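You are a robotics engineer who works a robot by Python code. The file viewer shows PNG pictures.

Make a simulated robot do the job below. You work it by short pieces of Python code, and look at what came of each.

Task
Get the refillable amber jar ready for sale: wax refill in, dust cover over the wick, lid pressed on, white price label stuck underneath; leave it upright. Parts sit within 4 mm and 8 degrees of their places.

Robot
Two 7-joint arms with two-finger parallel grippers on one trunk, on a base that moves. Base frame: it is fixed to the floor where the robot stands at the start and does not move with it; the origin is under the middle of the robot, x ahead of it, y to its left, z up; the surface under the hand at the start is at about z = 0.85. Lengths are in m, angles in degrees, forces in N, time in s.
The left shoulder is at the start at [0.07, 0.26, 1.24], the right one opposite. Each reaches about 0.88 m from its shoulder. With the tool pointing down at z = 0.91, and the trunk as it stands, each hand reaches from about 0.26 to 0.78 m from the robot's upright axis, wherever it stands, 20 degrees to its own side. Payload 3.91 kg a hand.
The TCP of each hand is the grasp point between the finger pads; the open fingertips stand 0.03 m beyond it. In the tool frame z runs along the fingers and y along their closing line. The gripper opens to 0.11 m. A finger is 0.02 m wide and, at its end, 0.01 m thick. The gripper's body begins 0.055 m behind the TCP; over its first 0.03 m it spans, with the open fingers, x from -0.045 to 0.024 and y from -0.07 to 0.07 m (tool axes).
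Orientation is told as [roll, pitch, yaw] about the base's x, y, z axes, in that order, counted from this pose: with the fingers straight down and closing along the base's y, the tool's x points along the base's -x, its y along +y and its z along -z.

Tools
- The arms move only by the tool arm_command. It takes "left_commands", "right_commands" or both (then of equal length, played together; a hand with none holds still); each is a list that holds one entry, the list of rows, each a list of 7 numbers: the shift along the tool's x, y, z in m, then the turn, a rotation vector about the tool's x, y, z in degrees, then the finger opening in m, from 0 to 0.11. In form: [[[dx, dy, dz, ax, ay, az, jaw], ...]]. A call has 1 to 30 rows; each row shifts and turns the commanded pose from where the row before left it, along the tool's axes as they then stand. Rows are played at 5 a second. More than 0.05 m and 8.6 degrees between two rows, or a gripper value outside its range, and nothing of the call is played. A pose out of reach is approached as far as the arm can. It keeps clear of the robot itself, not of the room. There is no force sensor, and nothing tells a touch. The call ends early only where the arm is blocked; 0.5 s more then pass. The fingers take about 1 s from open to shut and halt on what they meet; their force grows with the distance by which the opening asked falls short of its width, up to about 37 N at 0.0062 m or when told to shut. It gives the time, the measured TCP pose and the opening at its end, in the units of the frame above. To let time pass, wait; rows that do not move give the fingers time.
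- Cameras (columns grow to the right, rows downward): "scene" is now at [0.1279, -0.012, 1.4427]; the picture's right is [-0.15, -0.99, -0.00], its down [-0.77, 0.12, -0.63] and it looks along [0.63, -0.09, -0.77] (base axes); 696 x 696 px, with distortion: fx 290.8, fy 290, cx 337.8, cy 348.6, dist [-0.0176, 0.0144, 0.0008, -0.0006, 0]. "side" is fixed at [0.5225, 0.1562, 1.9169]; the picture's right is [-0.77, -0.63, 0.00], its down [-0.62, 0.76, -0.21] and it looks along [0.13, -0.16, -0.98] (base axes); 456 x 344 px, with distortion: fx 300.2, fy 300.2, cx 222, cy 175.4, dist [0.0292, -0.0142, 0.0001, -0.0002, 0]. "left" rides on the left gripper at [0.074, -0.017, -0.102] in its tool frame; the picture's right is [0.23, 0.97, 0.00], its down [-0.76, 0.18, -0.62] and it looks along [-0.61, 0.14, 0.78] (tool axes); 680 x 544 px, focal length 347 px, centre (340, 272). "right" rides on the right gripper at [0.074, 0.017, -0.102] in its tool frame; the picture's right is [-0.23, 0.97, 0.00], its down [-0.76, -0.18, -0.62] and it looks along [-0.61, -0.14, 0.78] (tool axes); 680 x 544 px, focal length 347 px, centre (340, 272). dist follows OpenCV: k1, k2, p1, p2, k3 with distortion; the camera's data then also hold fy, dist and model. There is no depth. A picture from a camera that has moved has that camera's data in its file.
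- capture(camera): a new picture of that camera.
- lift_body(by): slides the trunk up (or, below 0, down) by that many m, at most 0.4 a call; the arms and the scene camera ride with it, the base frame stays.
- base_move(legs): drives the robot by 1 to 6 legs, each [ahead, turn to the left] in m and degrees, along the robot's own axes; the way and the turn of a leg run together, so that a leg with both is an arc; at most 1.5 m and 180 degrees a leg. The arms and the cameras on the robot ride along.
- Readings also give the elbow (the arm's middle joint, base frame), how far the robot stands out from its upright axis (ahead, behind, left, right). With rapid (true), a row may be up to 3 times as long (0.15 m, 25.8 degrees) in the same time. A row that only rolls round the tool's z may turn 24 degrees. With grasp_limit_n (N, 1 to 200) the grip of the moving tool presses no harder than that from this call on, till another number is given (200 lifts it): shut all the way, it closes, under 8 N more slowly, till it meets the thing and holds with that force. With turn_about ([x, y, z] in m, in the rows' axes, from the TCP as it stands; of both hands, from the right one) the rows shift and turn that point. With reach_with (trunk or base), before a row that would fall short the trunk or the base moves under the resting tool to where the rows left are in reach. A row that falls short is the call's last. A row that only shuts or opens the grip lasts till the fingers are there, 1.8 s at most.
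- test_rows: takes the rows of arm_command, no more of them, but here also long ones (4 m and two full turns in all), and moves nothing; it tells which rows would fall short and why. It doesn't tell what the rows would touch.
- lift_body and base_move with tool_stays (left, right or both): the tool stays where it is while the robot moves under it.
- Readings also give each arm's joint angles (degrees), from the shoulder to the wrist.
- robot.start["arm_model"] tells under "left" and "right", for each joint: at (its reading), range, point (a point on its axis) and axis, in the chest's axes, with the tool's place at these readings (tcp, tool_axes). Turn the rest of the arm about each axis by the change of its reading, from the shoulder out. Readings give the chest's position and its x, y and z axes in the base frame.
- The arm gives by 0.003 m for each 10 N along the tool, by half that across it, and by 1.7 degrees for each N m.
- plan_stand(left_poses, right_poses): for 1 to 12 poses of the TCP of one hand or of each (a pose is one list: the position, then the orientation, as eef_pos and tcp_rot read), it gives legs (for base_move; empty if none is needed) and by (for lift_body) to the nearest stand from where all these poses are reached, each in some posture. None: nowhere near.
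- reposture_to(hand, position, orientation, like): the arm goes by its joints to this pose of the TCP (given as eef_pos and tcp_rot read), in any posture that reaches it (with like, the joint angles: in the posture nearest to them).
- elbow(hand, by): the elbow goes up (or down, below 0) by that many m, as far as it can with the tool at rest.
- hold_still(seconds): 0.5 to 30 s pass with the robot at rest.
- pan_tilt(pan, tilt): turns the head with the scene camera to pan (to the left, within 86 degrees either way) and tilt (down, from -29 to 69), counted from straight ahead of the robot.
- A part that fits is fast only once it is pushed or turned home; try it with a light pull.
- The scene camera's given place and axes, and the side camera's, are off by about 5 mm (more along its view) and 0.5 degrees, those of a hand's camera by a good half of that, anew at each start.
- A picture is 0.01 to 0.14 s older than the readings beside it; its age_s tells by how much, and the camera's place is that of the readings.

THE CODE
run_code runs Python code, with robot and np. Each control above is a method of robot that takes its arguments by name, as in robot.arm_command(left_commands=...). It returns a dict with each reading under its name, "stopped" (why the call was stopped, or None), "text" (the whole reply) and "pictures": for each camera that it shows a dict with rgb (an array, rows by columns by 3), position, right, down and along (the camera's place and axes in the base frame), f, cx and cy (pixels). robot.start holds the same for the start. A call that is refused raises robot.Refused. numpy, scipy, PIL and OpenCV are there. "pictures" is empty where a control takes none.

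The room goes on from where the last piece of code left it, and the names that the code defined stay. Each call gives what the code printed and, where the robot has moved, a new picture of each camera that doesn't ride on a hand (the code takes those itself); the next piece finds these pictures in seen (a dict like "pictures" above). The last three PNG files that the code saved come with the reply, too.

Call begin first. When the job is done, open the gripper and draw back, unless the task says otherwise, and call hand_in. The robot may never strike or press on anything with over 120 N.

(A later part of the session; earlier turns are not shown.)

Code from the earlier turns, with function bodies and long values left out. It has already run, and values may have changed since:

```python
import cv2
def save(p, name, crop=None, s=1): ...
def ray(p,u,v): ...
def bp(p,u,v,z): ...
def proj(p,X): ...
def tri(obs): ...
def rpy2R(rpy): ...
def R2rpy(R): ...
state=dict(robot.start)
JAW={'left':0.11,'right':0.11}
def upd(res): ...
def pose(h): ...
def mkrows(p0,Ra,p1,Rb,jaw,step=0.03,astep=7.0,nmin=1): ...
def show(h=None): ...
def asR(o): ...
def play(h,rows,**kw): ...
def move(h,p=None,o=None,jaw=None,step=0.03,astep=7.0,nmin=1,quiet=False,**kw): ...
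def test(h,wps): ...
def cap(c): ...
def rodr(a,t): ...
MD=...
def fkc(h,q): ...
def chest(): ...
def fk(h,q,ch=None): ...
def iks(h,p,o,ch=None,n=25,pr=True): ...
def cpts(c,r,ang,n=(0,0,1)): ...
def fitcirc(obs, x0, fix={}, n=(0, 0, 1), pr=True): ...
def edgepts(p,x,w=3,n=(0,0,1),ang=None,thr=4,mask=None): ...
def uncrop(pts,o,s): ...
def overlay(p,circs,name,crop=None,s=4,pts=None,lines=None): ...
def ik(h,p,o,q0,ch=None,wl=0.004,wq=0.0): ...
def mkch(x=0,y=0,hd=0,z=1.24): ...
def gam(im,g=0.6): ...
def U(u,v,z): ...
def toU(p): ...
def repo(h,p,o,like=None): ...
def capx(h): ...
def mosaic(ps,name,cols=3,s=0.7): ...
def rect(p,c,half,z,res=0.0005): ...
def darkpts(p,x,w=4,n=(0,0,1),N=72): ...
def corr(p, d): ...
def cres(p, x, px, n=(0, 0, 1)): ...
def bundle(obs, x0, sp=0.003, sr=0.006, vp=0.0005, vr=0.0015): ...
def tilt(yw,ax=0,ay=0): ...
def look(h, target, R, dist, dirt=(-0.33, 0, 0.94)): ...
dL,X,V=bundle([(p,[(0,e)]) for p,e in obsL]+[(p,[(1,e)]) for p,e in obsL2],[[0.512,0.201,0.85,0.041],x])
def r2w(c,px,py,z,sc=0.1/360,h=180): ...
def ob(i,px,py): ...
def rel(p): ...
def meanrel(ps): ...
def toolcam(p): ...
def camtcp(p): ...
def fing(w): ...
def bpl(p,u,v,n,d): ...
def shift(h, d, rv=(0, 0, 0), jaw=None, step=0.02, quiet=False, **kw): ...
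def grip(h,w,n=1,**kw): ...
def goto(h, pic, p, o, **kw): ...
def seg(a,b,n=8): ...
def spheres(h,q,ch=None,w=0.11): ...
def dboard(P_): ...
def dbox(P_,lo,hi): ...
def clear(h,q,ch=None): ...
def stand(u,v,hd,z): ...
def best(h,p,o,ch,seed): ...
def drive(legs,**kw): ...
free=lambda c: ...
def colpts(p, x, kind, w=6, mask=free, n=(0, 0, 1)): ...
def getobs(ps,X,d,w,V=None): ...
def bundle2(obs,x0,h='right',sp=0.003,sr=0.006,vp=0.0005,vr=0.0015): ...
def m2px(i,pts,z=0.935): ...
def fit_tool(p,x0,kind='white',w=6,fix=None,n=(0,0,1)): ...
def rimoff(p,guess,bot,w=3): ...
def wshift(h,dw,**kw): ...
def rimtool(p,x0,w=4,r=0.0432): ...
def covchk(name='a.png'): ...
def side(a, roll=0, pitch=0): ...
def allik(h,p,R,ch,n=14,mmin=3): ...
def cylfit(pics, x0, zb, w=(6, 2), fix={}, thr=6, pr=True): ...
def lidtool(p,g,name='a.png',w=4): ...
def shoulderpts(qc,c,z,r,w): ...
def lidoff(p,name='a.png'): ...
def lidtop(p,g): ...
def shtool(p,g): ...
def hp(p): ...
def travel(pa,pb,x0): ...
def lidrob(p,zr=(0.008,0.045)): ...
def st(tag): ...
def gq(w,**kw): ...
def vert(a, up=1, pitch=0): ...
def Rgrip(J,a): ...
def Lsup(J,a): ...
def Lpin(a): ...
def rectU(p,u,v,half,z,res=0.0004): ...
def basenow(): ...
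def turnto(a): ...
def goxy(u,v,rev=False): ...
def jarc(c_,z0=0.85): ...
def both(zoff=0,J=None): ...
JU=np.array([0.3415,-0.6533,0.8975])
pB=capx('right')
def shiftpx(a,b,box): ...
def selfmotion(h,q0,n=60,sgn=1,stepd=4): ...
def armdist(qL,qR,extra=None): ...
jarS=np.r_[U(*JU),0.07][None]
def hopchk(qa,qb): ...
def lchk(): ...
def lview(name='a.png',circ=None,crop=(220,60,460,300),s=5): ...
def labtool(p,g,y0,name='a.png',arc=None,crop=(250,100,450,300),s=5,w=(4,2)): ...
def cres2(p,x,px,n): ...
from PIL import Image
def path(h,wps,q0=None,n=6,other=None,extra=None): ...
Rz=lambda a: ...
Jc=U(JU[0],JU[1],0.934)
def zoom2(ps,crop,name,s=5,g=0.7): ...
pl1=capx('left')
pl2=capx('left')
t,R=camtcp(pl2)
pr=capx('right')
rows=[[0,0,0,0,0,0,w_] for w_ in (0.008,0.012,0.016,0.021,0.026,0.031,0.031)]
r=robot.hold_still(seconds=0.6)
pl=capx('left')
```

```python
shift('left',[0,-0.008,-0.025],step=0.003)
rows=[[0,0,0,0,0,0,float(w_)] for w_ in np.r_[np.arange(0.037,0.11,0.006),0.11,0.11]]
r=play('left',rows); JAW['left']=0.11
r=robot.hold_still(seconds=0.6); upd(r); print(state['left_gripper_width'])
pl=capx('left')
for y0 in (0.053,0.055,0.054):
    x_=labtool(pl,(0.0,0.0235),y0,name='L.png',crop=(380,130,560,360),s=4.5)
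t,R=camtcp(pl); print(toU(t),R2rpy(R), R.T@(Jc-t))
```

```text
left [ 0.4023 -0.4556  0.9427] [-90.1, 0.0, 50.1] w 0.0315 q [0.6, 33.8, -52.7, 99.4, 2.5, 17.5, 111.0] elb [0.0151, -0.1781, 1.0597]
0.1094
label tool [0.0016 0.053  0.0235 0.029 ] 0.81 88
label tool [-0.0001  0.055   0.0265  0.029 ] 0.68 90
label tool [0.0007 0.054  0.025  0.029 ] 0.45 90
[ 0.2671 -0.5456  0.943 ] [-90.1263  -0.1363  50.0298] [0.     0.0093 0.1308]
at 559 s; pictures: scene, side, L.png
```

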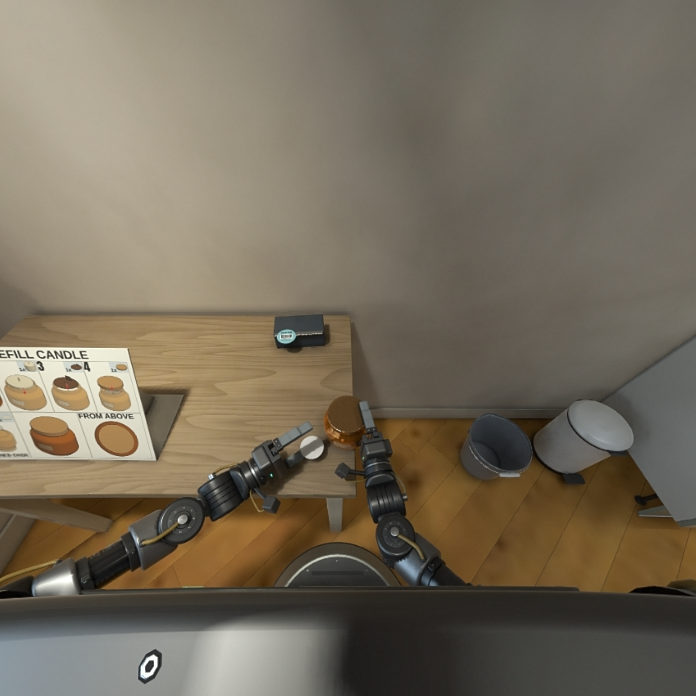

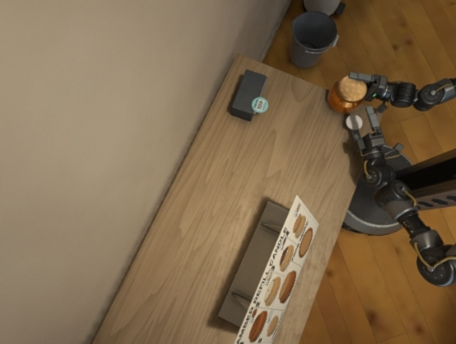

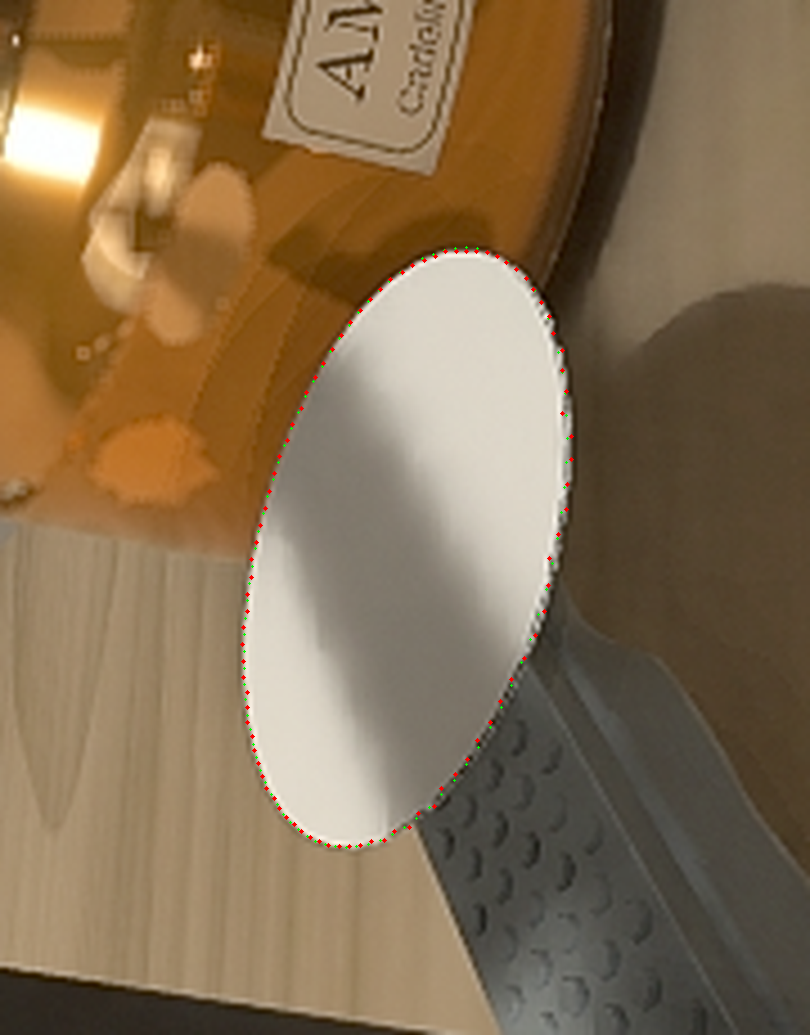

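```python
plA=pl
qc=corr(pl,dL); qc['rgb']=(255*(pl['rgb']/255.)**0.7).astype('uint8')
c_=U(JU[0],JU[1],0.85)
circs=[np.r_[c_[:2],0.85+z_,r_] for z_,r_ in ((0.092,0.0498),(0.073,0.0498),(0.054,0.0598),(0.016,0.0598),(0.0,0.046))]
overlay(qc,circs,'L.png',crop=(300,30,560,280),s=5)
print(toolcam(pl)['position'],toolcam(pl)['along'],dL)
```

```text
[ 0.073  -0.0182 -0.0993] [-0.6031  0.1413  0.7851] [-0.0008 -0.0017  0.0024  0.0053  0.0006  0.0018]
at 559 s; pictures: L.png
```

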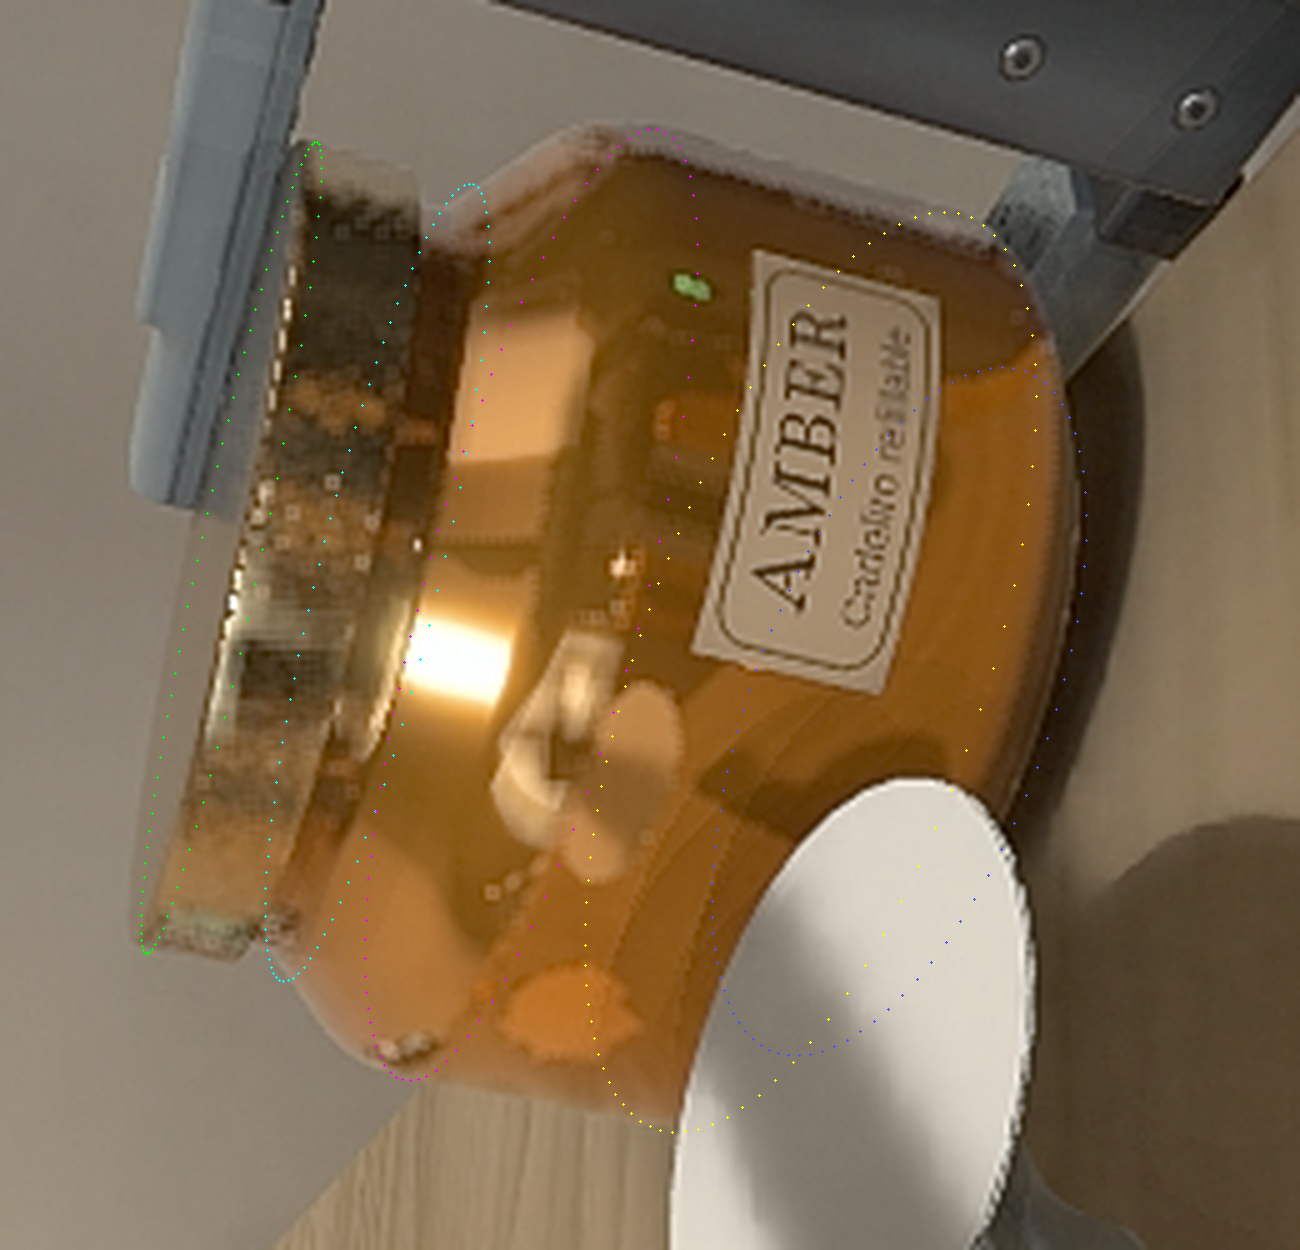

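```python
shift('left',[0.0,0,0.012],step=0.003)
pl=capx('left'); t,R=camtcp(pl); d_=R.T@(Jc-t); print(d_)
x_=labtool(pl,(0.0006,0.025),0.0542,name='L.png',crop=(380,130,560,360),s=4.5)
shift('left',[d_[0]-0.0003,0,d_[2]-0.1093],step=0.002)
pl=capx('left'); t,R=camtcp(pl); d_=R.T@(Jc-t); print(d_); plB=pl
x_=labtool(pl,(0.0006,0.022),0.0542,name='L.png',crop=(380,130,560,360),s=4.5)
pr=capx('right'); print(shiftpx(pB,pr,(400,100,560,290)))
```

```text
left [ 0.4115 -0.4621  0.9425] [-89.9, -0.1, 50.1] w 0.1094 q [1.6, 32.4, -52.8, 98.6, 1.9, 16.6, 110.7] elb [0.0214, -0.183, 1.0559]
[0.0014 0.0084 0.1193]
label tool [0.0005 0.0542 0.0253 0.029 ] 0.47 90
left [ 0.4188 -0.4713  0.9422] [-90.0, -0.1, 50.1] w 0.1094 q [2.3, 31.1, -53.0, 97.9, 1.6, 15.8, 110.4] elb [0.0273, -0.1889, 1.0533]
[-0.0016  0.0076  0.1086]
label tool [0.0005 0.0542 0.022  0.029 ] 0.49 90
(array([0.14, 0.19]), -0.19)
at 567 s; pictures: scene, side, L.png
```

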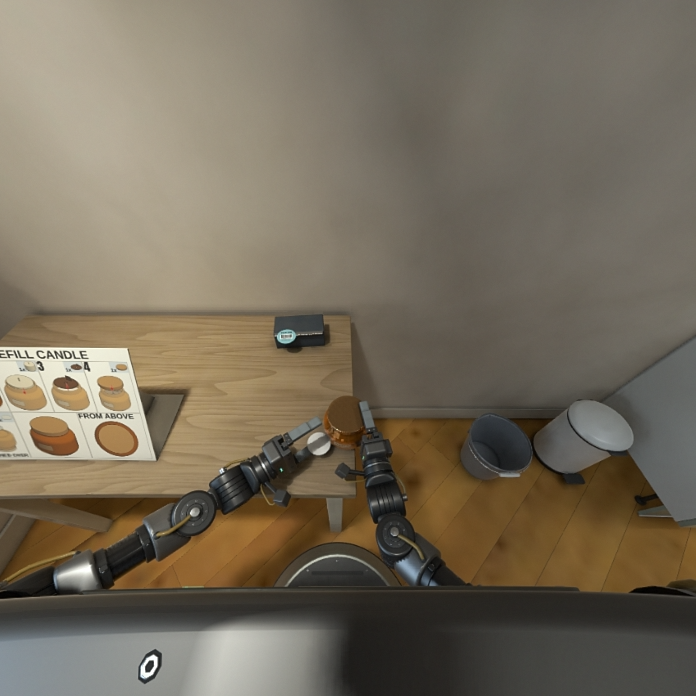

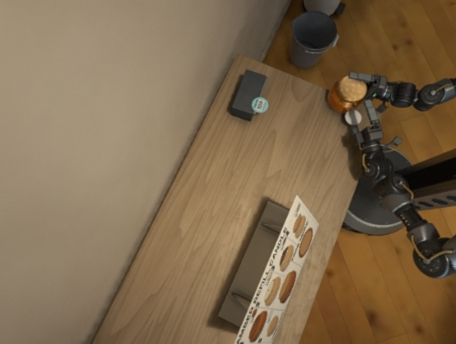

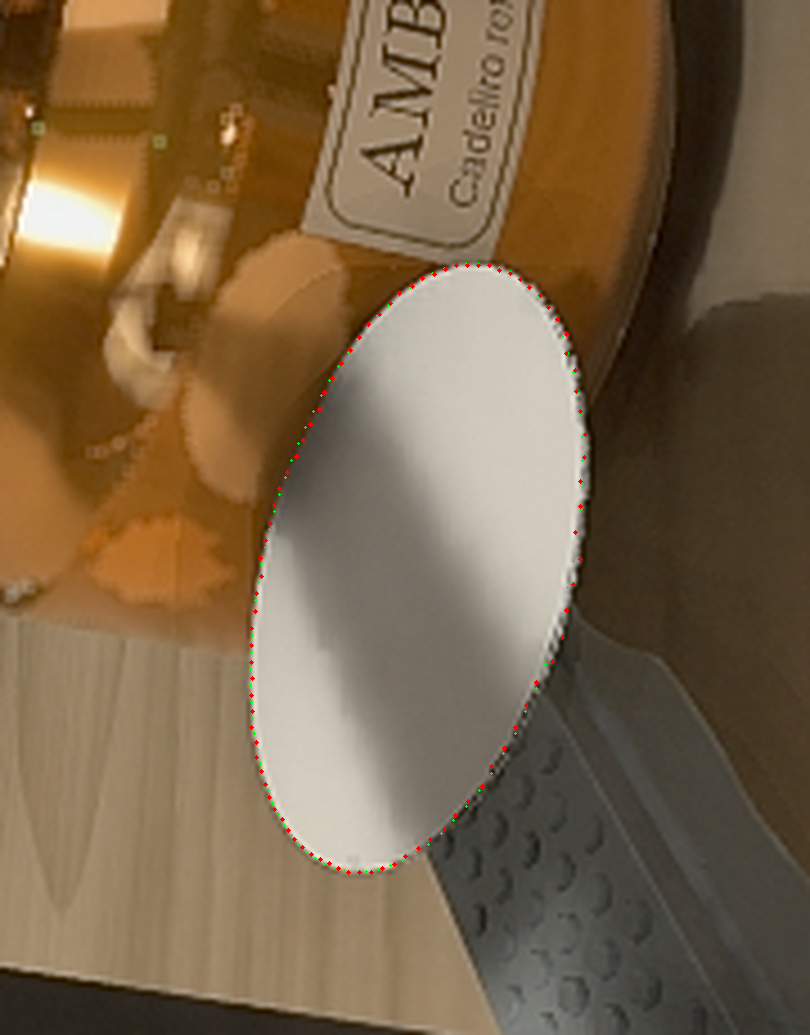

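```python
shift('left',[0,0,-0.02],step=0.003)
pl=capx('left'); t,R=camtcp(pl); d_=R.T@(Jc-t); print(d_); plC=pl
x_=labtool(pl,(0.0006,0.022),0.0542,name='L.png',crop=(380,130,560,360),s=4.5)
JR=np.array([0.0424,0,0.0094])
def Rp(J,a):
    R=vert(a,1); return U(*J)-R@JR,R
def Lp(J,a,back=0,pitch=0):
    # J = place of the label centre
    R=vert(a,-1,pitch); R0=vert(a,-1,0)
    return U(*J)-R@np.array([0.0005,0.0542,0.022])-R0[:,2]*back,R
for J,aR,aL in (((0.37,-0.59),40,-52),((0.36,-0.60),40,-55),((0.38,-0.59),45,-50)):
    print(J,aR,aL)
    W=[pose('left'),Lp((*J,0.894),aL,0.12)]
    qL_=path('left',W,extra=jarS)
    W=[pose('right'),Rp((*JU,0.948),10),Rp((JU[0]+0.02,JU[1]+0.01,0.948),25),Rp((*J,0.948),aR)]
    qR_=path('right',W,other=qL_)
    W=[Lp((*J,0.894),aL,0.12),Lp((*J,0.894),aL,0),Lp((*J,0.904),aL,0,6)]
    qL_=path('left',W,q0=qL_,other=qR_)
```

```text
left [ 0.4024 -0.4574  0.9426] [-90.0, -0.1, 50.1] w 0.1094 q [0.4, 33.4, -52.3, 99.6, 2.0, 17.0, 110.5] elb [0.0164, -0.1799, 1.0615]
[-0.0019  0.0088  0.1279]
label tool [0.0005 0.0542 0.0221 0.029 ] 0.48 90
(0.37, -0.59) 40 -52
[ 0.283 -0.478  0.948] [ -2.  40. -48. 100.   4.  21. 115.] [ 0.0015 44.2818] {'board': 0.146, 'wall': 0.517, 'table': 0.012} 0.162
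Traceback (most recent call last):
  File "code118", line 15, in <module>
    W=[pose('right'),Rp((*JU,0.948),10),Rp((JU[0]+0.02,JU[1]+0.01,0.948),25),Rp((*J,0.948),aR)]
                     ~~^^^^^^^^^^^^^^^^
  File "code118", line 6, in Rp
    R=vert(a,1); return U(*J)-R@JR,R
                        ~^^^^
TypeError: U() takes 3 positional arguments but 4 were given
at 572 s; pictures: scene, side, L.png
```

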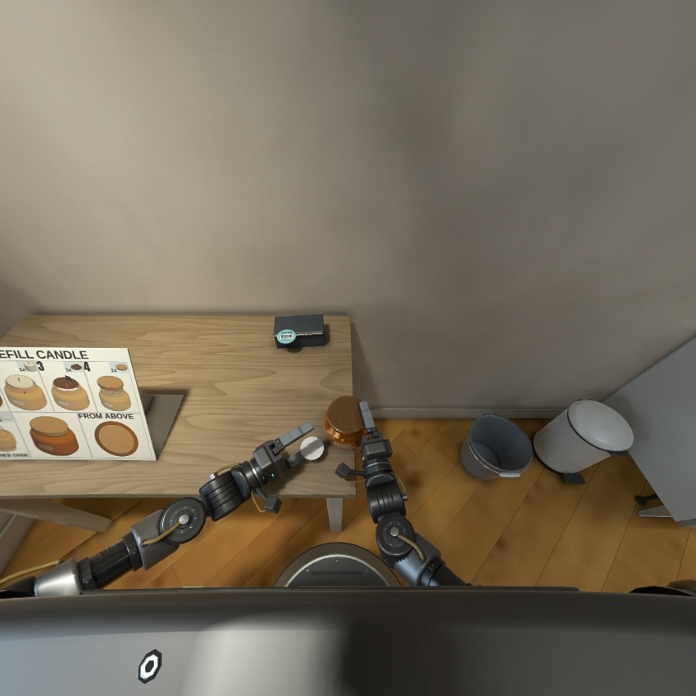

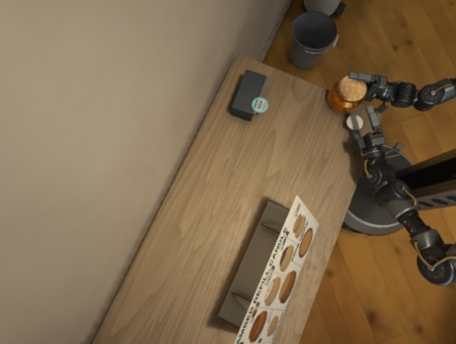

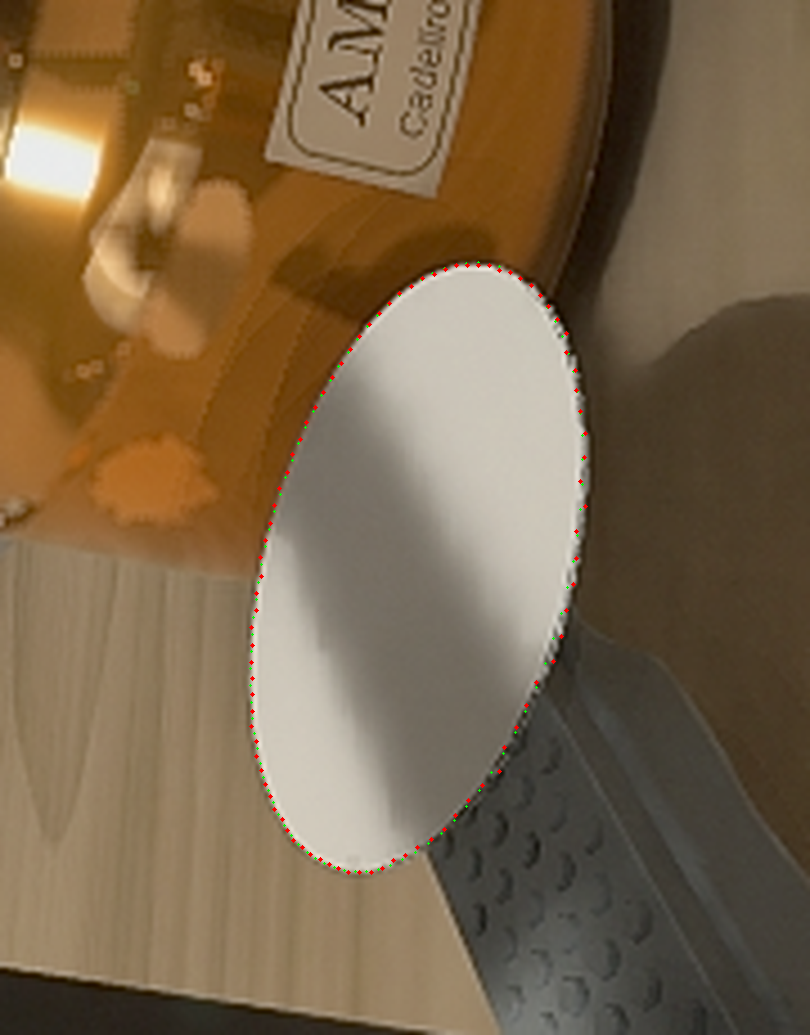

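```python
print(JU)
J0=(JU[0],JU[1])
for J,aR,aL in (((0.37,-0.59),40,-52),((0.36,-0.60),40,-55),((0.38,-0.59),45,-50)):
    print(J,aR,aL)
    W=[pose('left'),Lp((*J,0.894),aL,0.12)]
    qL_=path('left',W,extra=jarS)
    W=[pose('right'),Rp((*J0,0.948),10),Rp((JU[0]+0.02,JU[1]+0.01,0.948),25),Rp((*J,0.948),aR)]
    qR_=path('right',W,other=qL_)
    W=[Lp((*J,0.894),aL,0.12),Lp((*J,0.894),aL,0),Lp((*J,0.904),aL,0,6)]
    qL_=path('left',W,q0=qL_,other=qR_)
print(state['right_joint angles'], MD['right']['rg'] if 'right' in MD else None)
```

```text
[ 0.3415 -0.6533  0.8975]
(0.37, -0.59) 40 -52
[ 0.283 -0.478  0.948] [ -2.  40. -48. 100.   4.  21. 115.] [ 0.0015 44.2818] {'board': 0.146, 'wall': 0.517, 'table': 0.012} 0.162
[ 0.34  -0.697  0.948] [ -7.   6. -46.  92.  36.   7.  94.] [ 0.0046 29.2332] {'board': 0.441, 'wall': 0.495, 'table': 0.045} 0.155
[ 0.371 -0.686  0.948] [  0.  14. -47.  92.  23.   4. 102.] [ 0.004  36.8598] {'board': 0.46, 'wall': 0.459, 'table': 0.055} 0.182
[ 0.39  -0.629  0.948] [  9.  14. -51.  86.  10.   6. 108.] [ 0.004  37.4861] {'board': 0.439, 'wall': 0.427, 'table': 0.027} 0.17
[ 0.357 -0.572  0.948] [ 10.  27. -51.  91.   0.  14. 114.] [ 0.0035 49.5426] {'board': 0.167, 'wall': 0.446, 'table': 0.014} 0.06
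[ 0.353 -0.568  0.956] [  9.  25. -50.  88.   2.  22. 114.] [ 0.0023 48.4868] {'board': 0.167, 'wall': 0.444, 'table': 0.013} 0.064
(0.36, -0.6) 40 -55
[ 0.279 -0.483  0.948] [ -0.  40. -49.  99.   2.  22. 116.] [ 0.0018 44.5902] {'board': 0.144, 'wall': 0.518, 'table': 0.013} 0.159
[ 0.34  -0.697  0.948] [ -7.   6. -46.  92.  36.   7.  94.] [ 0.0046 29.2332] {'board': 0.441, 'wall': 0.495, 'table': 0.045} 0.157
[ 0.371 -0.686  0.948] [  0.  14. -47.  92.  23.   4. 102.] [ 0.004  36.8598] {'board': 0.46, 'wall': 0.459, 'table': 0.055} 0.184
[ 0.38  -0.639  0.948] [  8.  16. -51.  88.  11.   6. 108.] [ 0.0036 39.0615] {'board': 0.45, 'wall': 0.436, 'table': 0.033} 0.176
[ 0.348 -0.582  0.948] [ 10.  27. -52.  91.  -2.  15. 114.] [ 0.0034 49.7713] {'board': 0.167, 'wall': 0.451, 'table': 0.014} 0.066
[ 0.345 -0.577  0.956] [ 10.  26. -51.  88.  -0.  22. 114.] [ 0.0023 48.7457] {'board': 0.167, 'wall': 0.449, 'table': 0.013} 0.07
(0.38, -0.59) 45 -50
[ 0.289 -0.481  0.948] [ -2.  38. -47. 100.   5.  20. 115.] [ 0.0012 44.3591] {'board': 0.15, 'wall': 0.513, 'table': 0.012} 0.156
[ 0.34  -0.697  0.948] [ -7.   6. -46.  92.  36.   7.  94.] [ 0.0046 29.2332] {'board': 0.441, 'wall': 0.495, 'table': 0.045} 0.147
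[ 0.371 -0.686  0.948] [  0.  14. -47.  92.  23.   4. 102.] [ 0.004  36.8598] {'board': 0.46, 'wall': 0.459, 'table': 0.055} 0.173
[ 0.403 -0.627  0.948] [ 13.  16. -52.  83.   6.   8. 111.] [ 0.0063 38.7612] {'board': 0.447, 'wall': 0.41, 'table': 0.03} 0.176
[ 0.366 -0.573  0.948] [ 10.  25. -50.  90.   1.  13. 114.] [ 0.0037 48.4274] {'board': 0.17, 'wall': 0.439, 'table': 0.014} 0.065
[ 0.363 -0.569  0.956] [  9.  24. -50.  87.   3.  21. 113.] [ 0.0023 47.3618] {'board': 0.17, 'wall': 0.437, 'table': 0.013} 0.069
[-5.9, 4.7, -44.5, 81.4, 35.4, 13.6, 98.5] [[ -66.  170.]
 [ -23.  147.]
 [-147.  147.]
 [   2.  144.]
 [ -84.   84.]
 [-115.  115.]
 [-172.  172.]]
at 572 s; pictures: none, as the robot has not moved
```

```python
JM=(0.37,-0.59); aR,aL=40,-52
p_,R_=Lp((*JM,0.894),aL,0.12)
move('left',p_,R_,step=0.004,astep=0.5)
pl=capx('left'); x_=labtool(pl,(0.0006,0.022),0.0542,name='L.png',crop=(380,130,560,360),s=3)
pr0=capx('right'); t,R=camtcp(pr0); print('R',toU(t),R2rpy(R),R.T@(U(*JU)-t))
shift('right',[0,0.012,0],step=0.002)
pr=capx('right'); print(shiftpx(pr0,pr,(400,100,560,290)),shiftpx(pr0,pr,(90,20,270,250)),state['right_gripper_width'])
pl=capx('left'); save(pl,'L.png'); save(pr,'R.png')
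```

```text
left [ 0.3999 -0.3862  0.9475] [-90.2, 0.1, 53.6] w 0.1094 q [-1.3, 39.9, -48.4, 99.6, 4.5, 21.5, 115.9] elb [-0.0033, -0.1462, 1.0844]
label tool [0.0004 0.0542 0.0221 0.029 ] 0.43 88
R [ 0.3406 -0.6967  0.8967] [ 90.0834   0.0314 -64.2194] [0.0425 0.0007 0.0087]
right [ 0.5126 -0.5817  0.9067] [90.0, -0.6, -64.4] w 0.0931 q [-6.2, 5.3, -44.8, 84.3, 35.3, 11.6, 96.9] elb [0.1655, -0.8858, 1.0096]
(array([-0.06, -0.07]), -0.07) (array([-0.16,  0.05]), -0.0) 0.0931
at 582 s; pictures: scene, side, L.png, R.png
```

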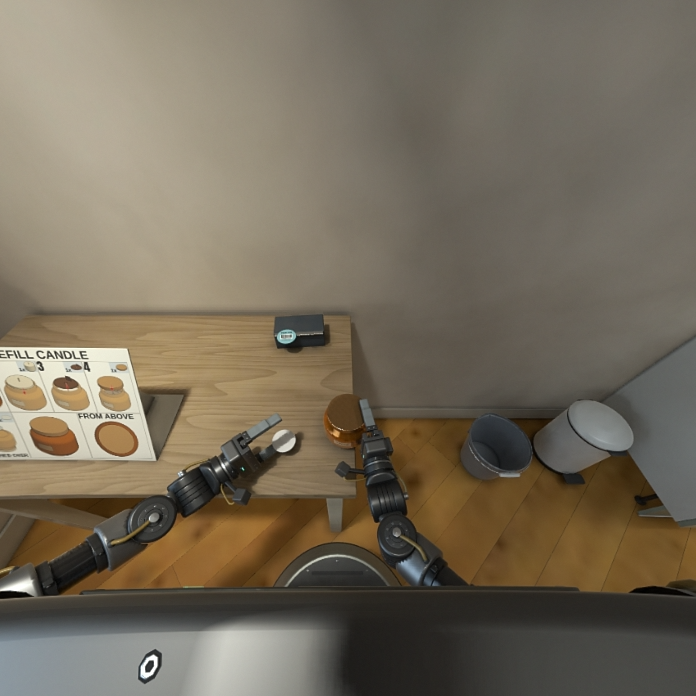

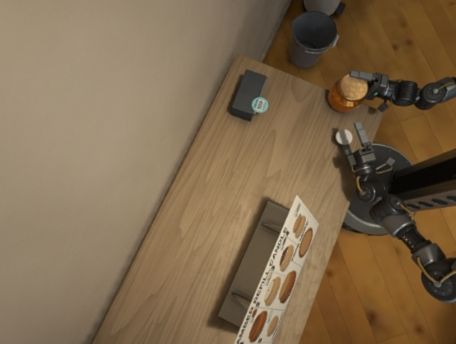

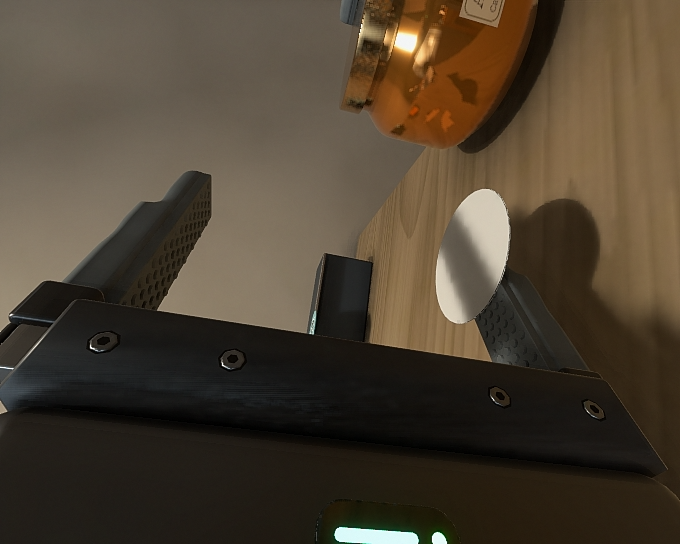

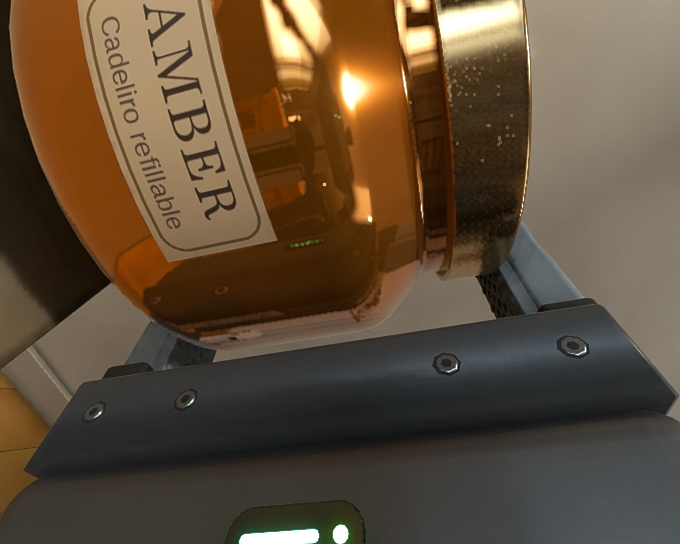

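```python
def slip():
    pr=capx('right'); a_=shiftpx(pr0,pr,(90,20,270,250)); t,R=camtcp(pr)
    print('  slip',a_,state['right_gripper_width'],'jarU',toU(t+R@JR),R2rpy(R)); return np.abs(a_[0]).max(),pr
ok=True
for J_,a_ in (((*J0,0.948),10),((JU[0]+0.015,JU[1]+0.025,0.948),25),((*JM,0.948),aR)):
    p_,R_=Rp(J_,a_)
    r=move('right',p_,R_,step=0.005,astep=2.0)
    s_,pr=slip()
    if r['stopped'] or s_>1.5: print('STOP'); break
pl=capx('left'); save(pl,'L.png'); save(pr,'R.png')
```

```text
right [ 0.5135 -0.5828  0.9484] [89.9, -0.1, -64.4] w 0.0931 q [-7.3, 6.7, -45.0, 94.2, 35.0, 4.7, 92.8] elb [0.1597, -0.897, 1.009]
  slip (array([-0.22,  0.07]), -0.05) 0.0931 jarU [ 0.3426 -0.6537  0.9496] [ 89.8093   0.0765 -64.6203]
right [ 0.531  -0.5504  0.9479] [90.3, 0.5, -49.8] w 0.0931 q [0.4, 12.8, -48.0, 91.6, 23.4, 3.8, 101.5] elb [0.2179, -0.9246, 1.0125]
  slip (array([-0.21, -0.08]), -0.03) 0.0931 jarU [ 0.356  -0.628   0.9493] [ 90.2544   0.4137 -49.7664]
right [ 0.5418 -0.502   0.9501] [89.8, -0.1, -34.9] w 0.0931 q [9.5, 14.4, -50.7, 85.6, 10.0, 6.3, 107.8] elb [0.2737, -0.913, 1.022]
  slip (array([-0.75, -0.33]), -0.11) 0.0931 jarU [ 0.37   -0.5886  0.9483] [ 89.9683   0.0897 -34.8804]
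at 593 s; pictures: scene, side, L.png, R.png
```

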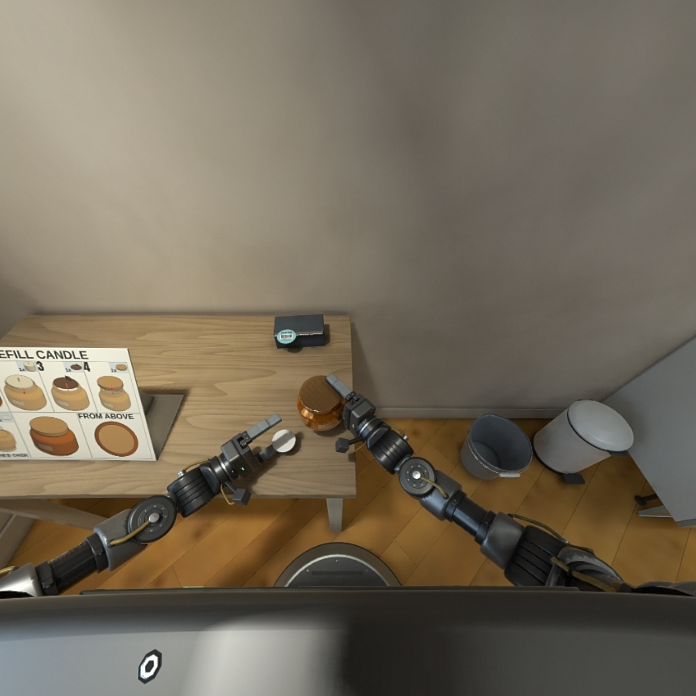

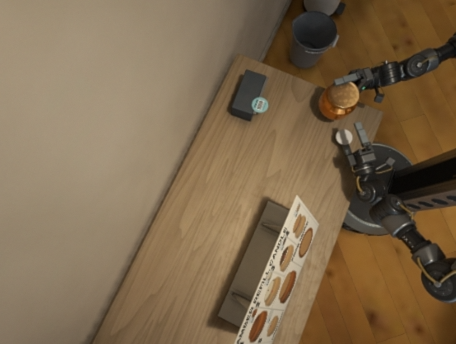

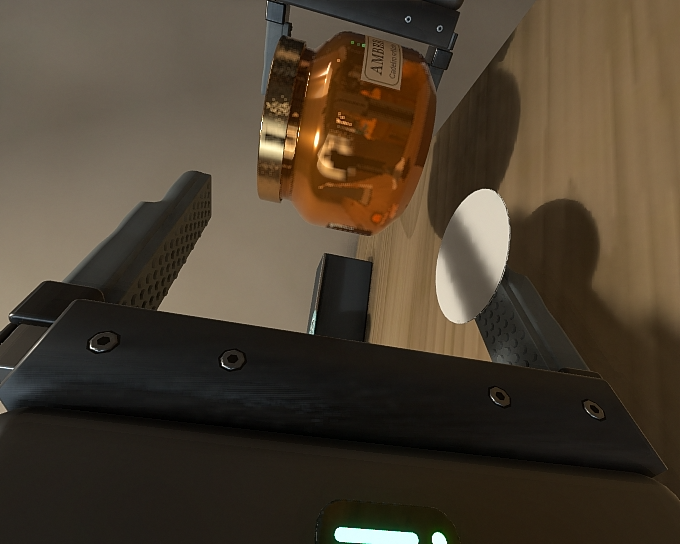

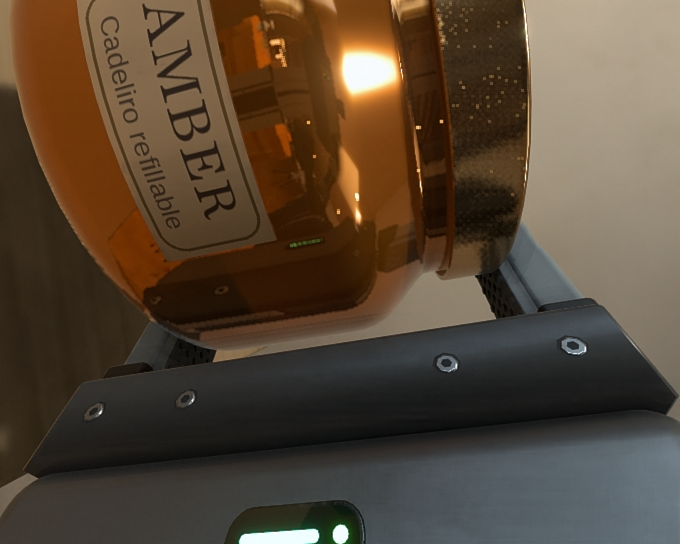

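```python
def rel(pl,pr):
    tl,Rl=camtcp(pl); tr,Rr=camtcp(pr)
    base=tr+Rr@(JR+[0,-0.0467,0])   # jar base centre
    return Rl.T@(base-tl), Rl.T@Rr[:,1]
def jview(pl,b,n,name='L.png',crop=(230,10,470,260),s=5,pts=None):
    qt=toolcam(pl); qt['rgb']=(255*(pl['rgb']/255.)**0.7).astype('uint8')
    im=np.array(Image.fromarray(qt['rgb']).crop(crop).resize((int((crop[2]-crop[0])*s),int((crop[3]-crop[1])*s)),Image.LANCZOS))
    e1=np.cross(n,[0,0,1.]); e1/=np.linalg.norm(e1); e2=np.cross(n,e1)
    an=np.linspace(0,2*np.pi,121)
    for (h_,r_),col in zip(((0.0925,0.0498),(0.0795,0.0498),(0.054,0.0598),(0.016,0.0598),(0,0.046)),((0,255,0),(0,255,255),(255,0,255),(255,255,0),(80,80,255))):
        X=b+n*h_+r_*(np.outer(np.cos(an),e1)+np.outer(np.sin(an),e2))
        for u_,v_ in proj(qt,X):
            cv2.circle(im,(int(round((u_+0.5-crop[0])*s)),int(round((v_+0.5-crop[1])*s))),1,col,-1)
    if pts is not None:
        for u_,v_ in pts: cv2.circle(im,(int(round((u_+0.5-crop[0])*s)),int(round((v_+0.5-crop[1])*s))),2,(255,0,0),-1)
    Image.fromarray(im).save(name)
b_,n_=rel(pl,pr); print(b_,n_)
plD,prD=pl,pr
jview(pl,b_,n_)
```

```text
[0.0008 0.047  0.1394] [ 0.0014 -0.9999  0.0062]
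at 593 s; pictures: L.png
```

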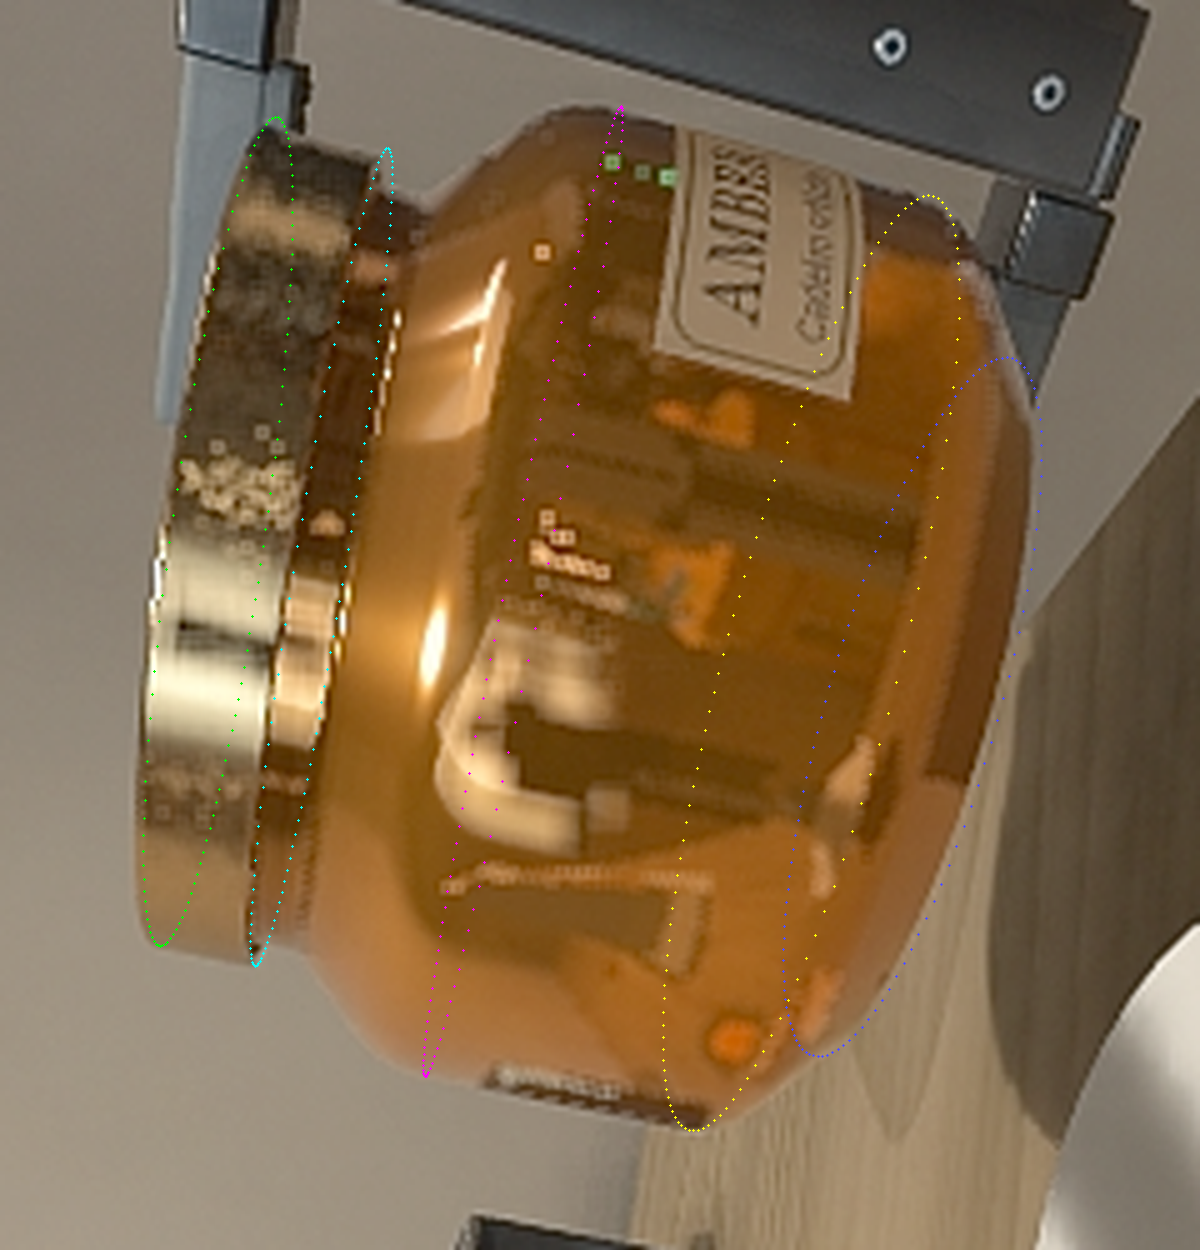

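```python
from scipy.ndimage import map_coordinates, gaussian_filter
from scipy.optimize import least_squares
PROF=dict(rl=0.0498,rb=0.0598,ht=0.0925,rf=0.046,hf=0.0)
def jfeat(qt,b,n,P=PROF):
    # returns dict name -> (3d points, 3d points slightly outward)
    C=np.array(qt['position']); d=C-b; d=d-n*(d@n); D=np.linalg.norm(d); e1=d/D; e2=np.cross(n,e1)
    out={}
    for nm,r_,hs in (('lid',P['rl'],np.linspace(0.082,0.090,7)),('body',P['rb'],np.linspace(0.020,0.050,16))):
        a=np.arccos(r_/D)
        for sg in (1,-1):
            e=np.cos(a)*e1+sg*np.sin(a)*e2
            X=b+np.outer(hs,n)+r_*e
            out[nm+('+' if sg>0 else '-')]=(X,np.tile(n,(len(hs),1)))
    an=np.radians(np.linspace(-55,55,23)); E=np.outer(np.cos(an),e1)+np.outer(np.sin(an),e2); T=np.cross(n,E)
    out['top']=(b+n*P['ht']+(P['rl']-0.0005)*E,T)
    out['foot']=(b+n*P['hf']+P['rf']*E,T)
    return out
def jedges(pl,b,n,use,w=3,thr=3.0):
    qt=toolcam(pl); img=gaussian_filter(pl['rgb'].astype(float),(0.6,0.6,0))
    F=jfeat(qt,b,n); obs={}
    ctr=proj(qt,(b+n*0.046)[None])[0]
    for k in use:
        X,T=F[k]; uv=proj(qt,X); tv=proj(qt,X+1e-4*T)-uv; tv/=np.linalg.norm(tv,axis=1)[:,None]
        nv=np.c_[tv[:,1],-tv[:,0]]; nv*=np.sign(((uv-ctr)*nv).sum(1))[:,None]
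        ss=np.arange(-w,w+0.01,0.25); L=[]
        for i in range(len(uv)):
            if not(4<uv[i,0]<675 and 4<uv[i,1]<540): continue
            P_=uv[i]+np.outer(ss,nv[i])
            prof=np.mean([[map_coordinates(img[...,c],[P_[:,1]+o*tv[i,1],P_[:,0]+o*tv[i,0]],order=1) for c in range(3)] for o in (-1,0,1)],0)
            g=np.linalg.norm(np.gradient(prof,0.25,axis=1),axis=0); g=gaussian_filter(g,2)
            j=np.argmax(g)
            if 0<j<len(ss)-1 and g[j]>thr: L.append((i,P_[j],nv[i]))
        obs[k]=L
    return obs
def jfit(pl,b0,n,use=('lid+','lid-','body+','body-','top','foot'),ws=(4,2),pr=True,P=PROF):
    qt=toolcam(pl); b=np.array(b0,float)
    for w in ws:
        obs=jedges(pl,b,n,use,w)
        def res(b,split=False):
            F=jfeat(qt,b,n,P); r={}
            for k,L in obs.items():
                uv=proj(qt,F[k][0]); r[k]=np.array([(p_-uv[i])@nv for i,p_,nv in L])
            return r if split else np.concatenate(list(r.values()))
        s=least_squares(res,b,loss='soft_l1',f_scale=0.3,x_scale=0.001); b=s.x
    if pr: print('jar',b,{k:(len(v),round(float(np.median(v)),2)) for k,v in res(b,True).items() if len(v)})
    return b,np.array([p_ for L in obs.values() for i,p_,nv in L])
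b1,pts=jfit(plD,b_,n_); jview(plD,b1,n_,'L.png',pts=pts)
for p_ in (plA,plB,plC):
    t,R=camtcp(p_); b0=R.T@(U(*J0,0.85)-t); n0=R.T@np.array([0,0,1.]); print(b0)
    b2,pts=jfit(p_,b0,n0,use=('lid+','lid-','body+','body-','foot'))
    if p_ is plB: jview(p_,b2,n0,'R.png',crop=(300,30,560,290),pts=pts)
```

```text
jar [0.0005 0.0461 0.1397] {'lid+': (1, -1.05), 'lid-': (7, 0.22), 'body+': (14, 0.19), 'body-': (16, -0.04), 'top': (22, 0.19), 'foot': (22, -0.04)}
[0.0002 0.0933 0.1306]
jar [0.0003 0.0932 0.1327] {'lid+': (7, -0.9), 'lid-': (7, 0.02), 'body+': (16, 0.02), 'body-': (16, -0.02), 'foot': (14, -0.02)}
[-0.0014  0.0916  0.1087]
jar [-0.0015  0.0928  0.1105] {'lid+': (7, -1.04), 'lid-': (5, -1.33), 'body+': (16, 0.07), 'body-': (16, 0.16), 'foot': (13, 0.03)}
[-0.0016  0.0929  0.128 ]
jar [-0.0015  0.0935  0.1305] {'lid+': (7, -0.79), 'lid-': (6, -0.12), 'body+': (14, 0.14), 'body-': (16, 0.09), 'foot': (14, -0.04)}
at 593 s; pictures: L.png, R.png
```

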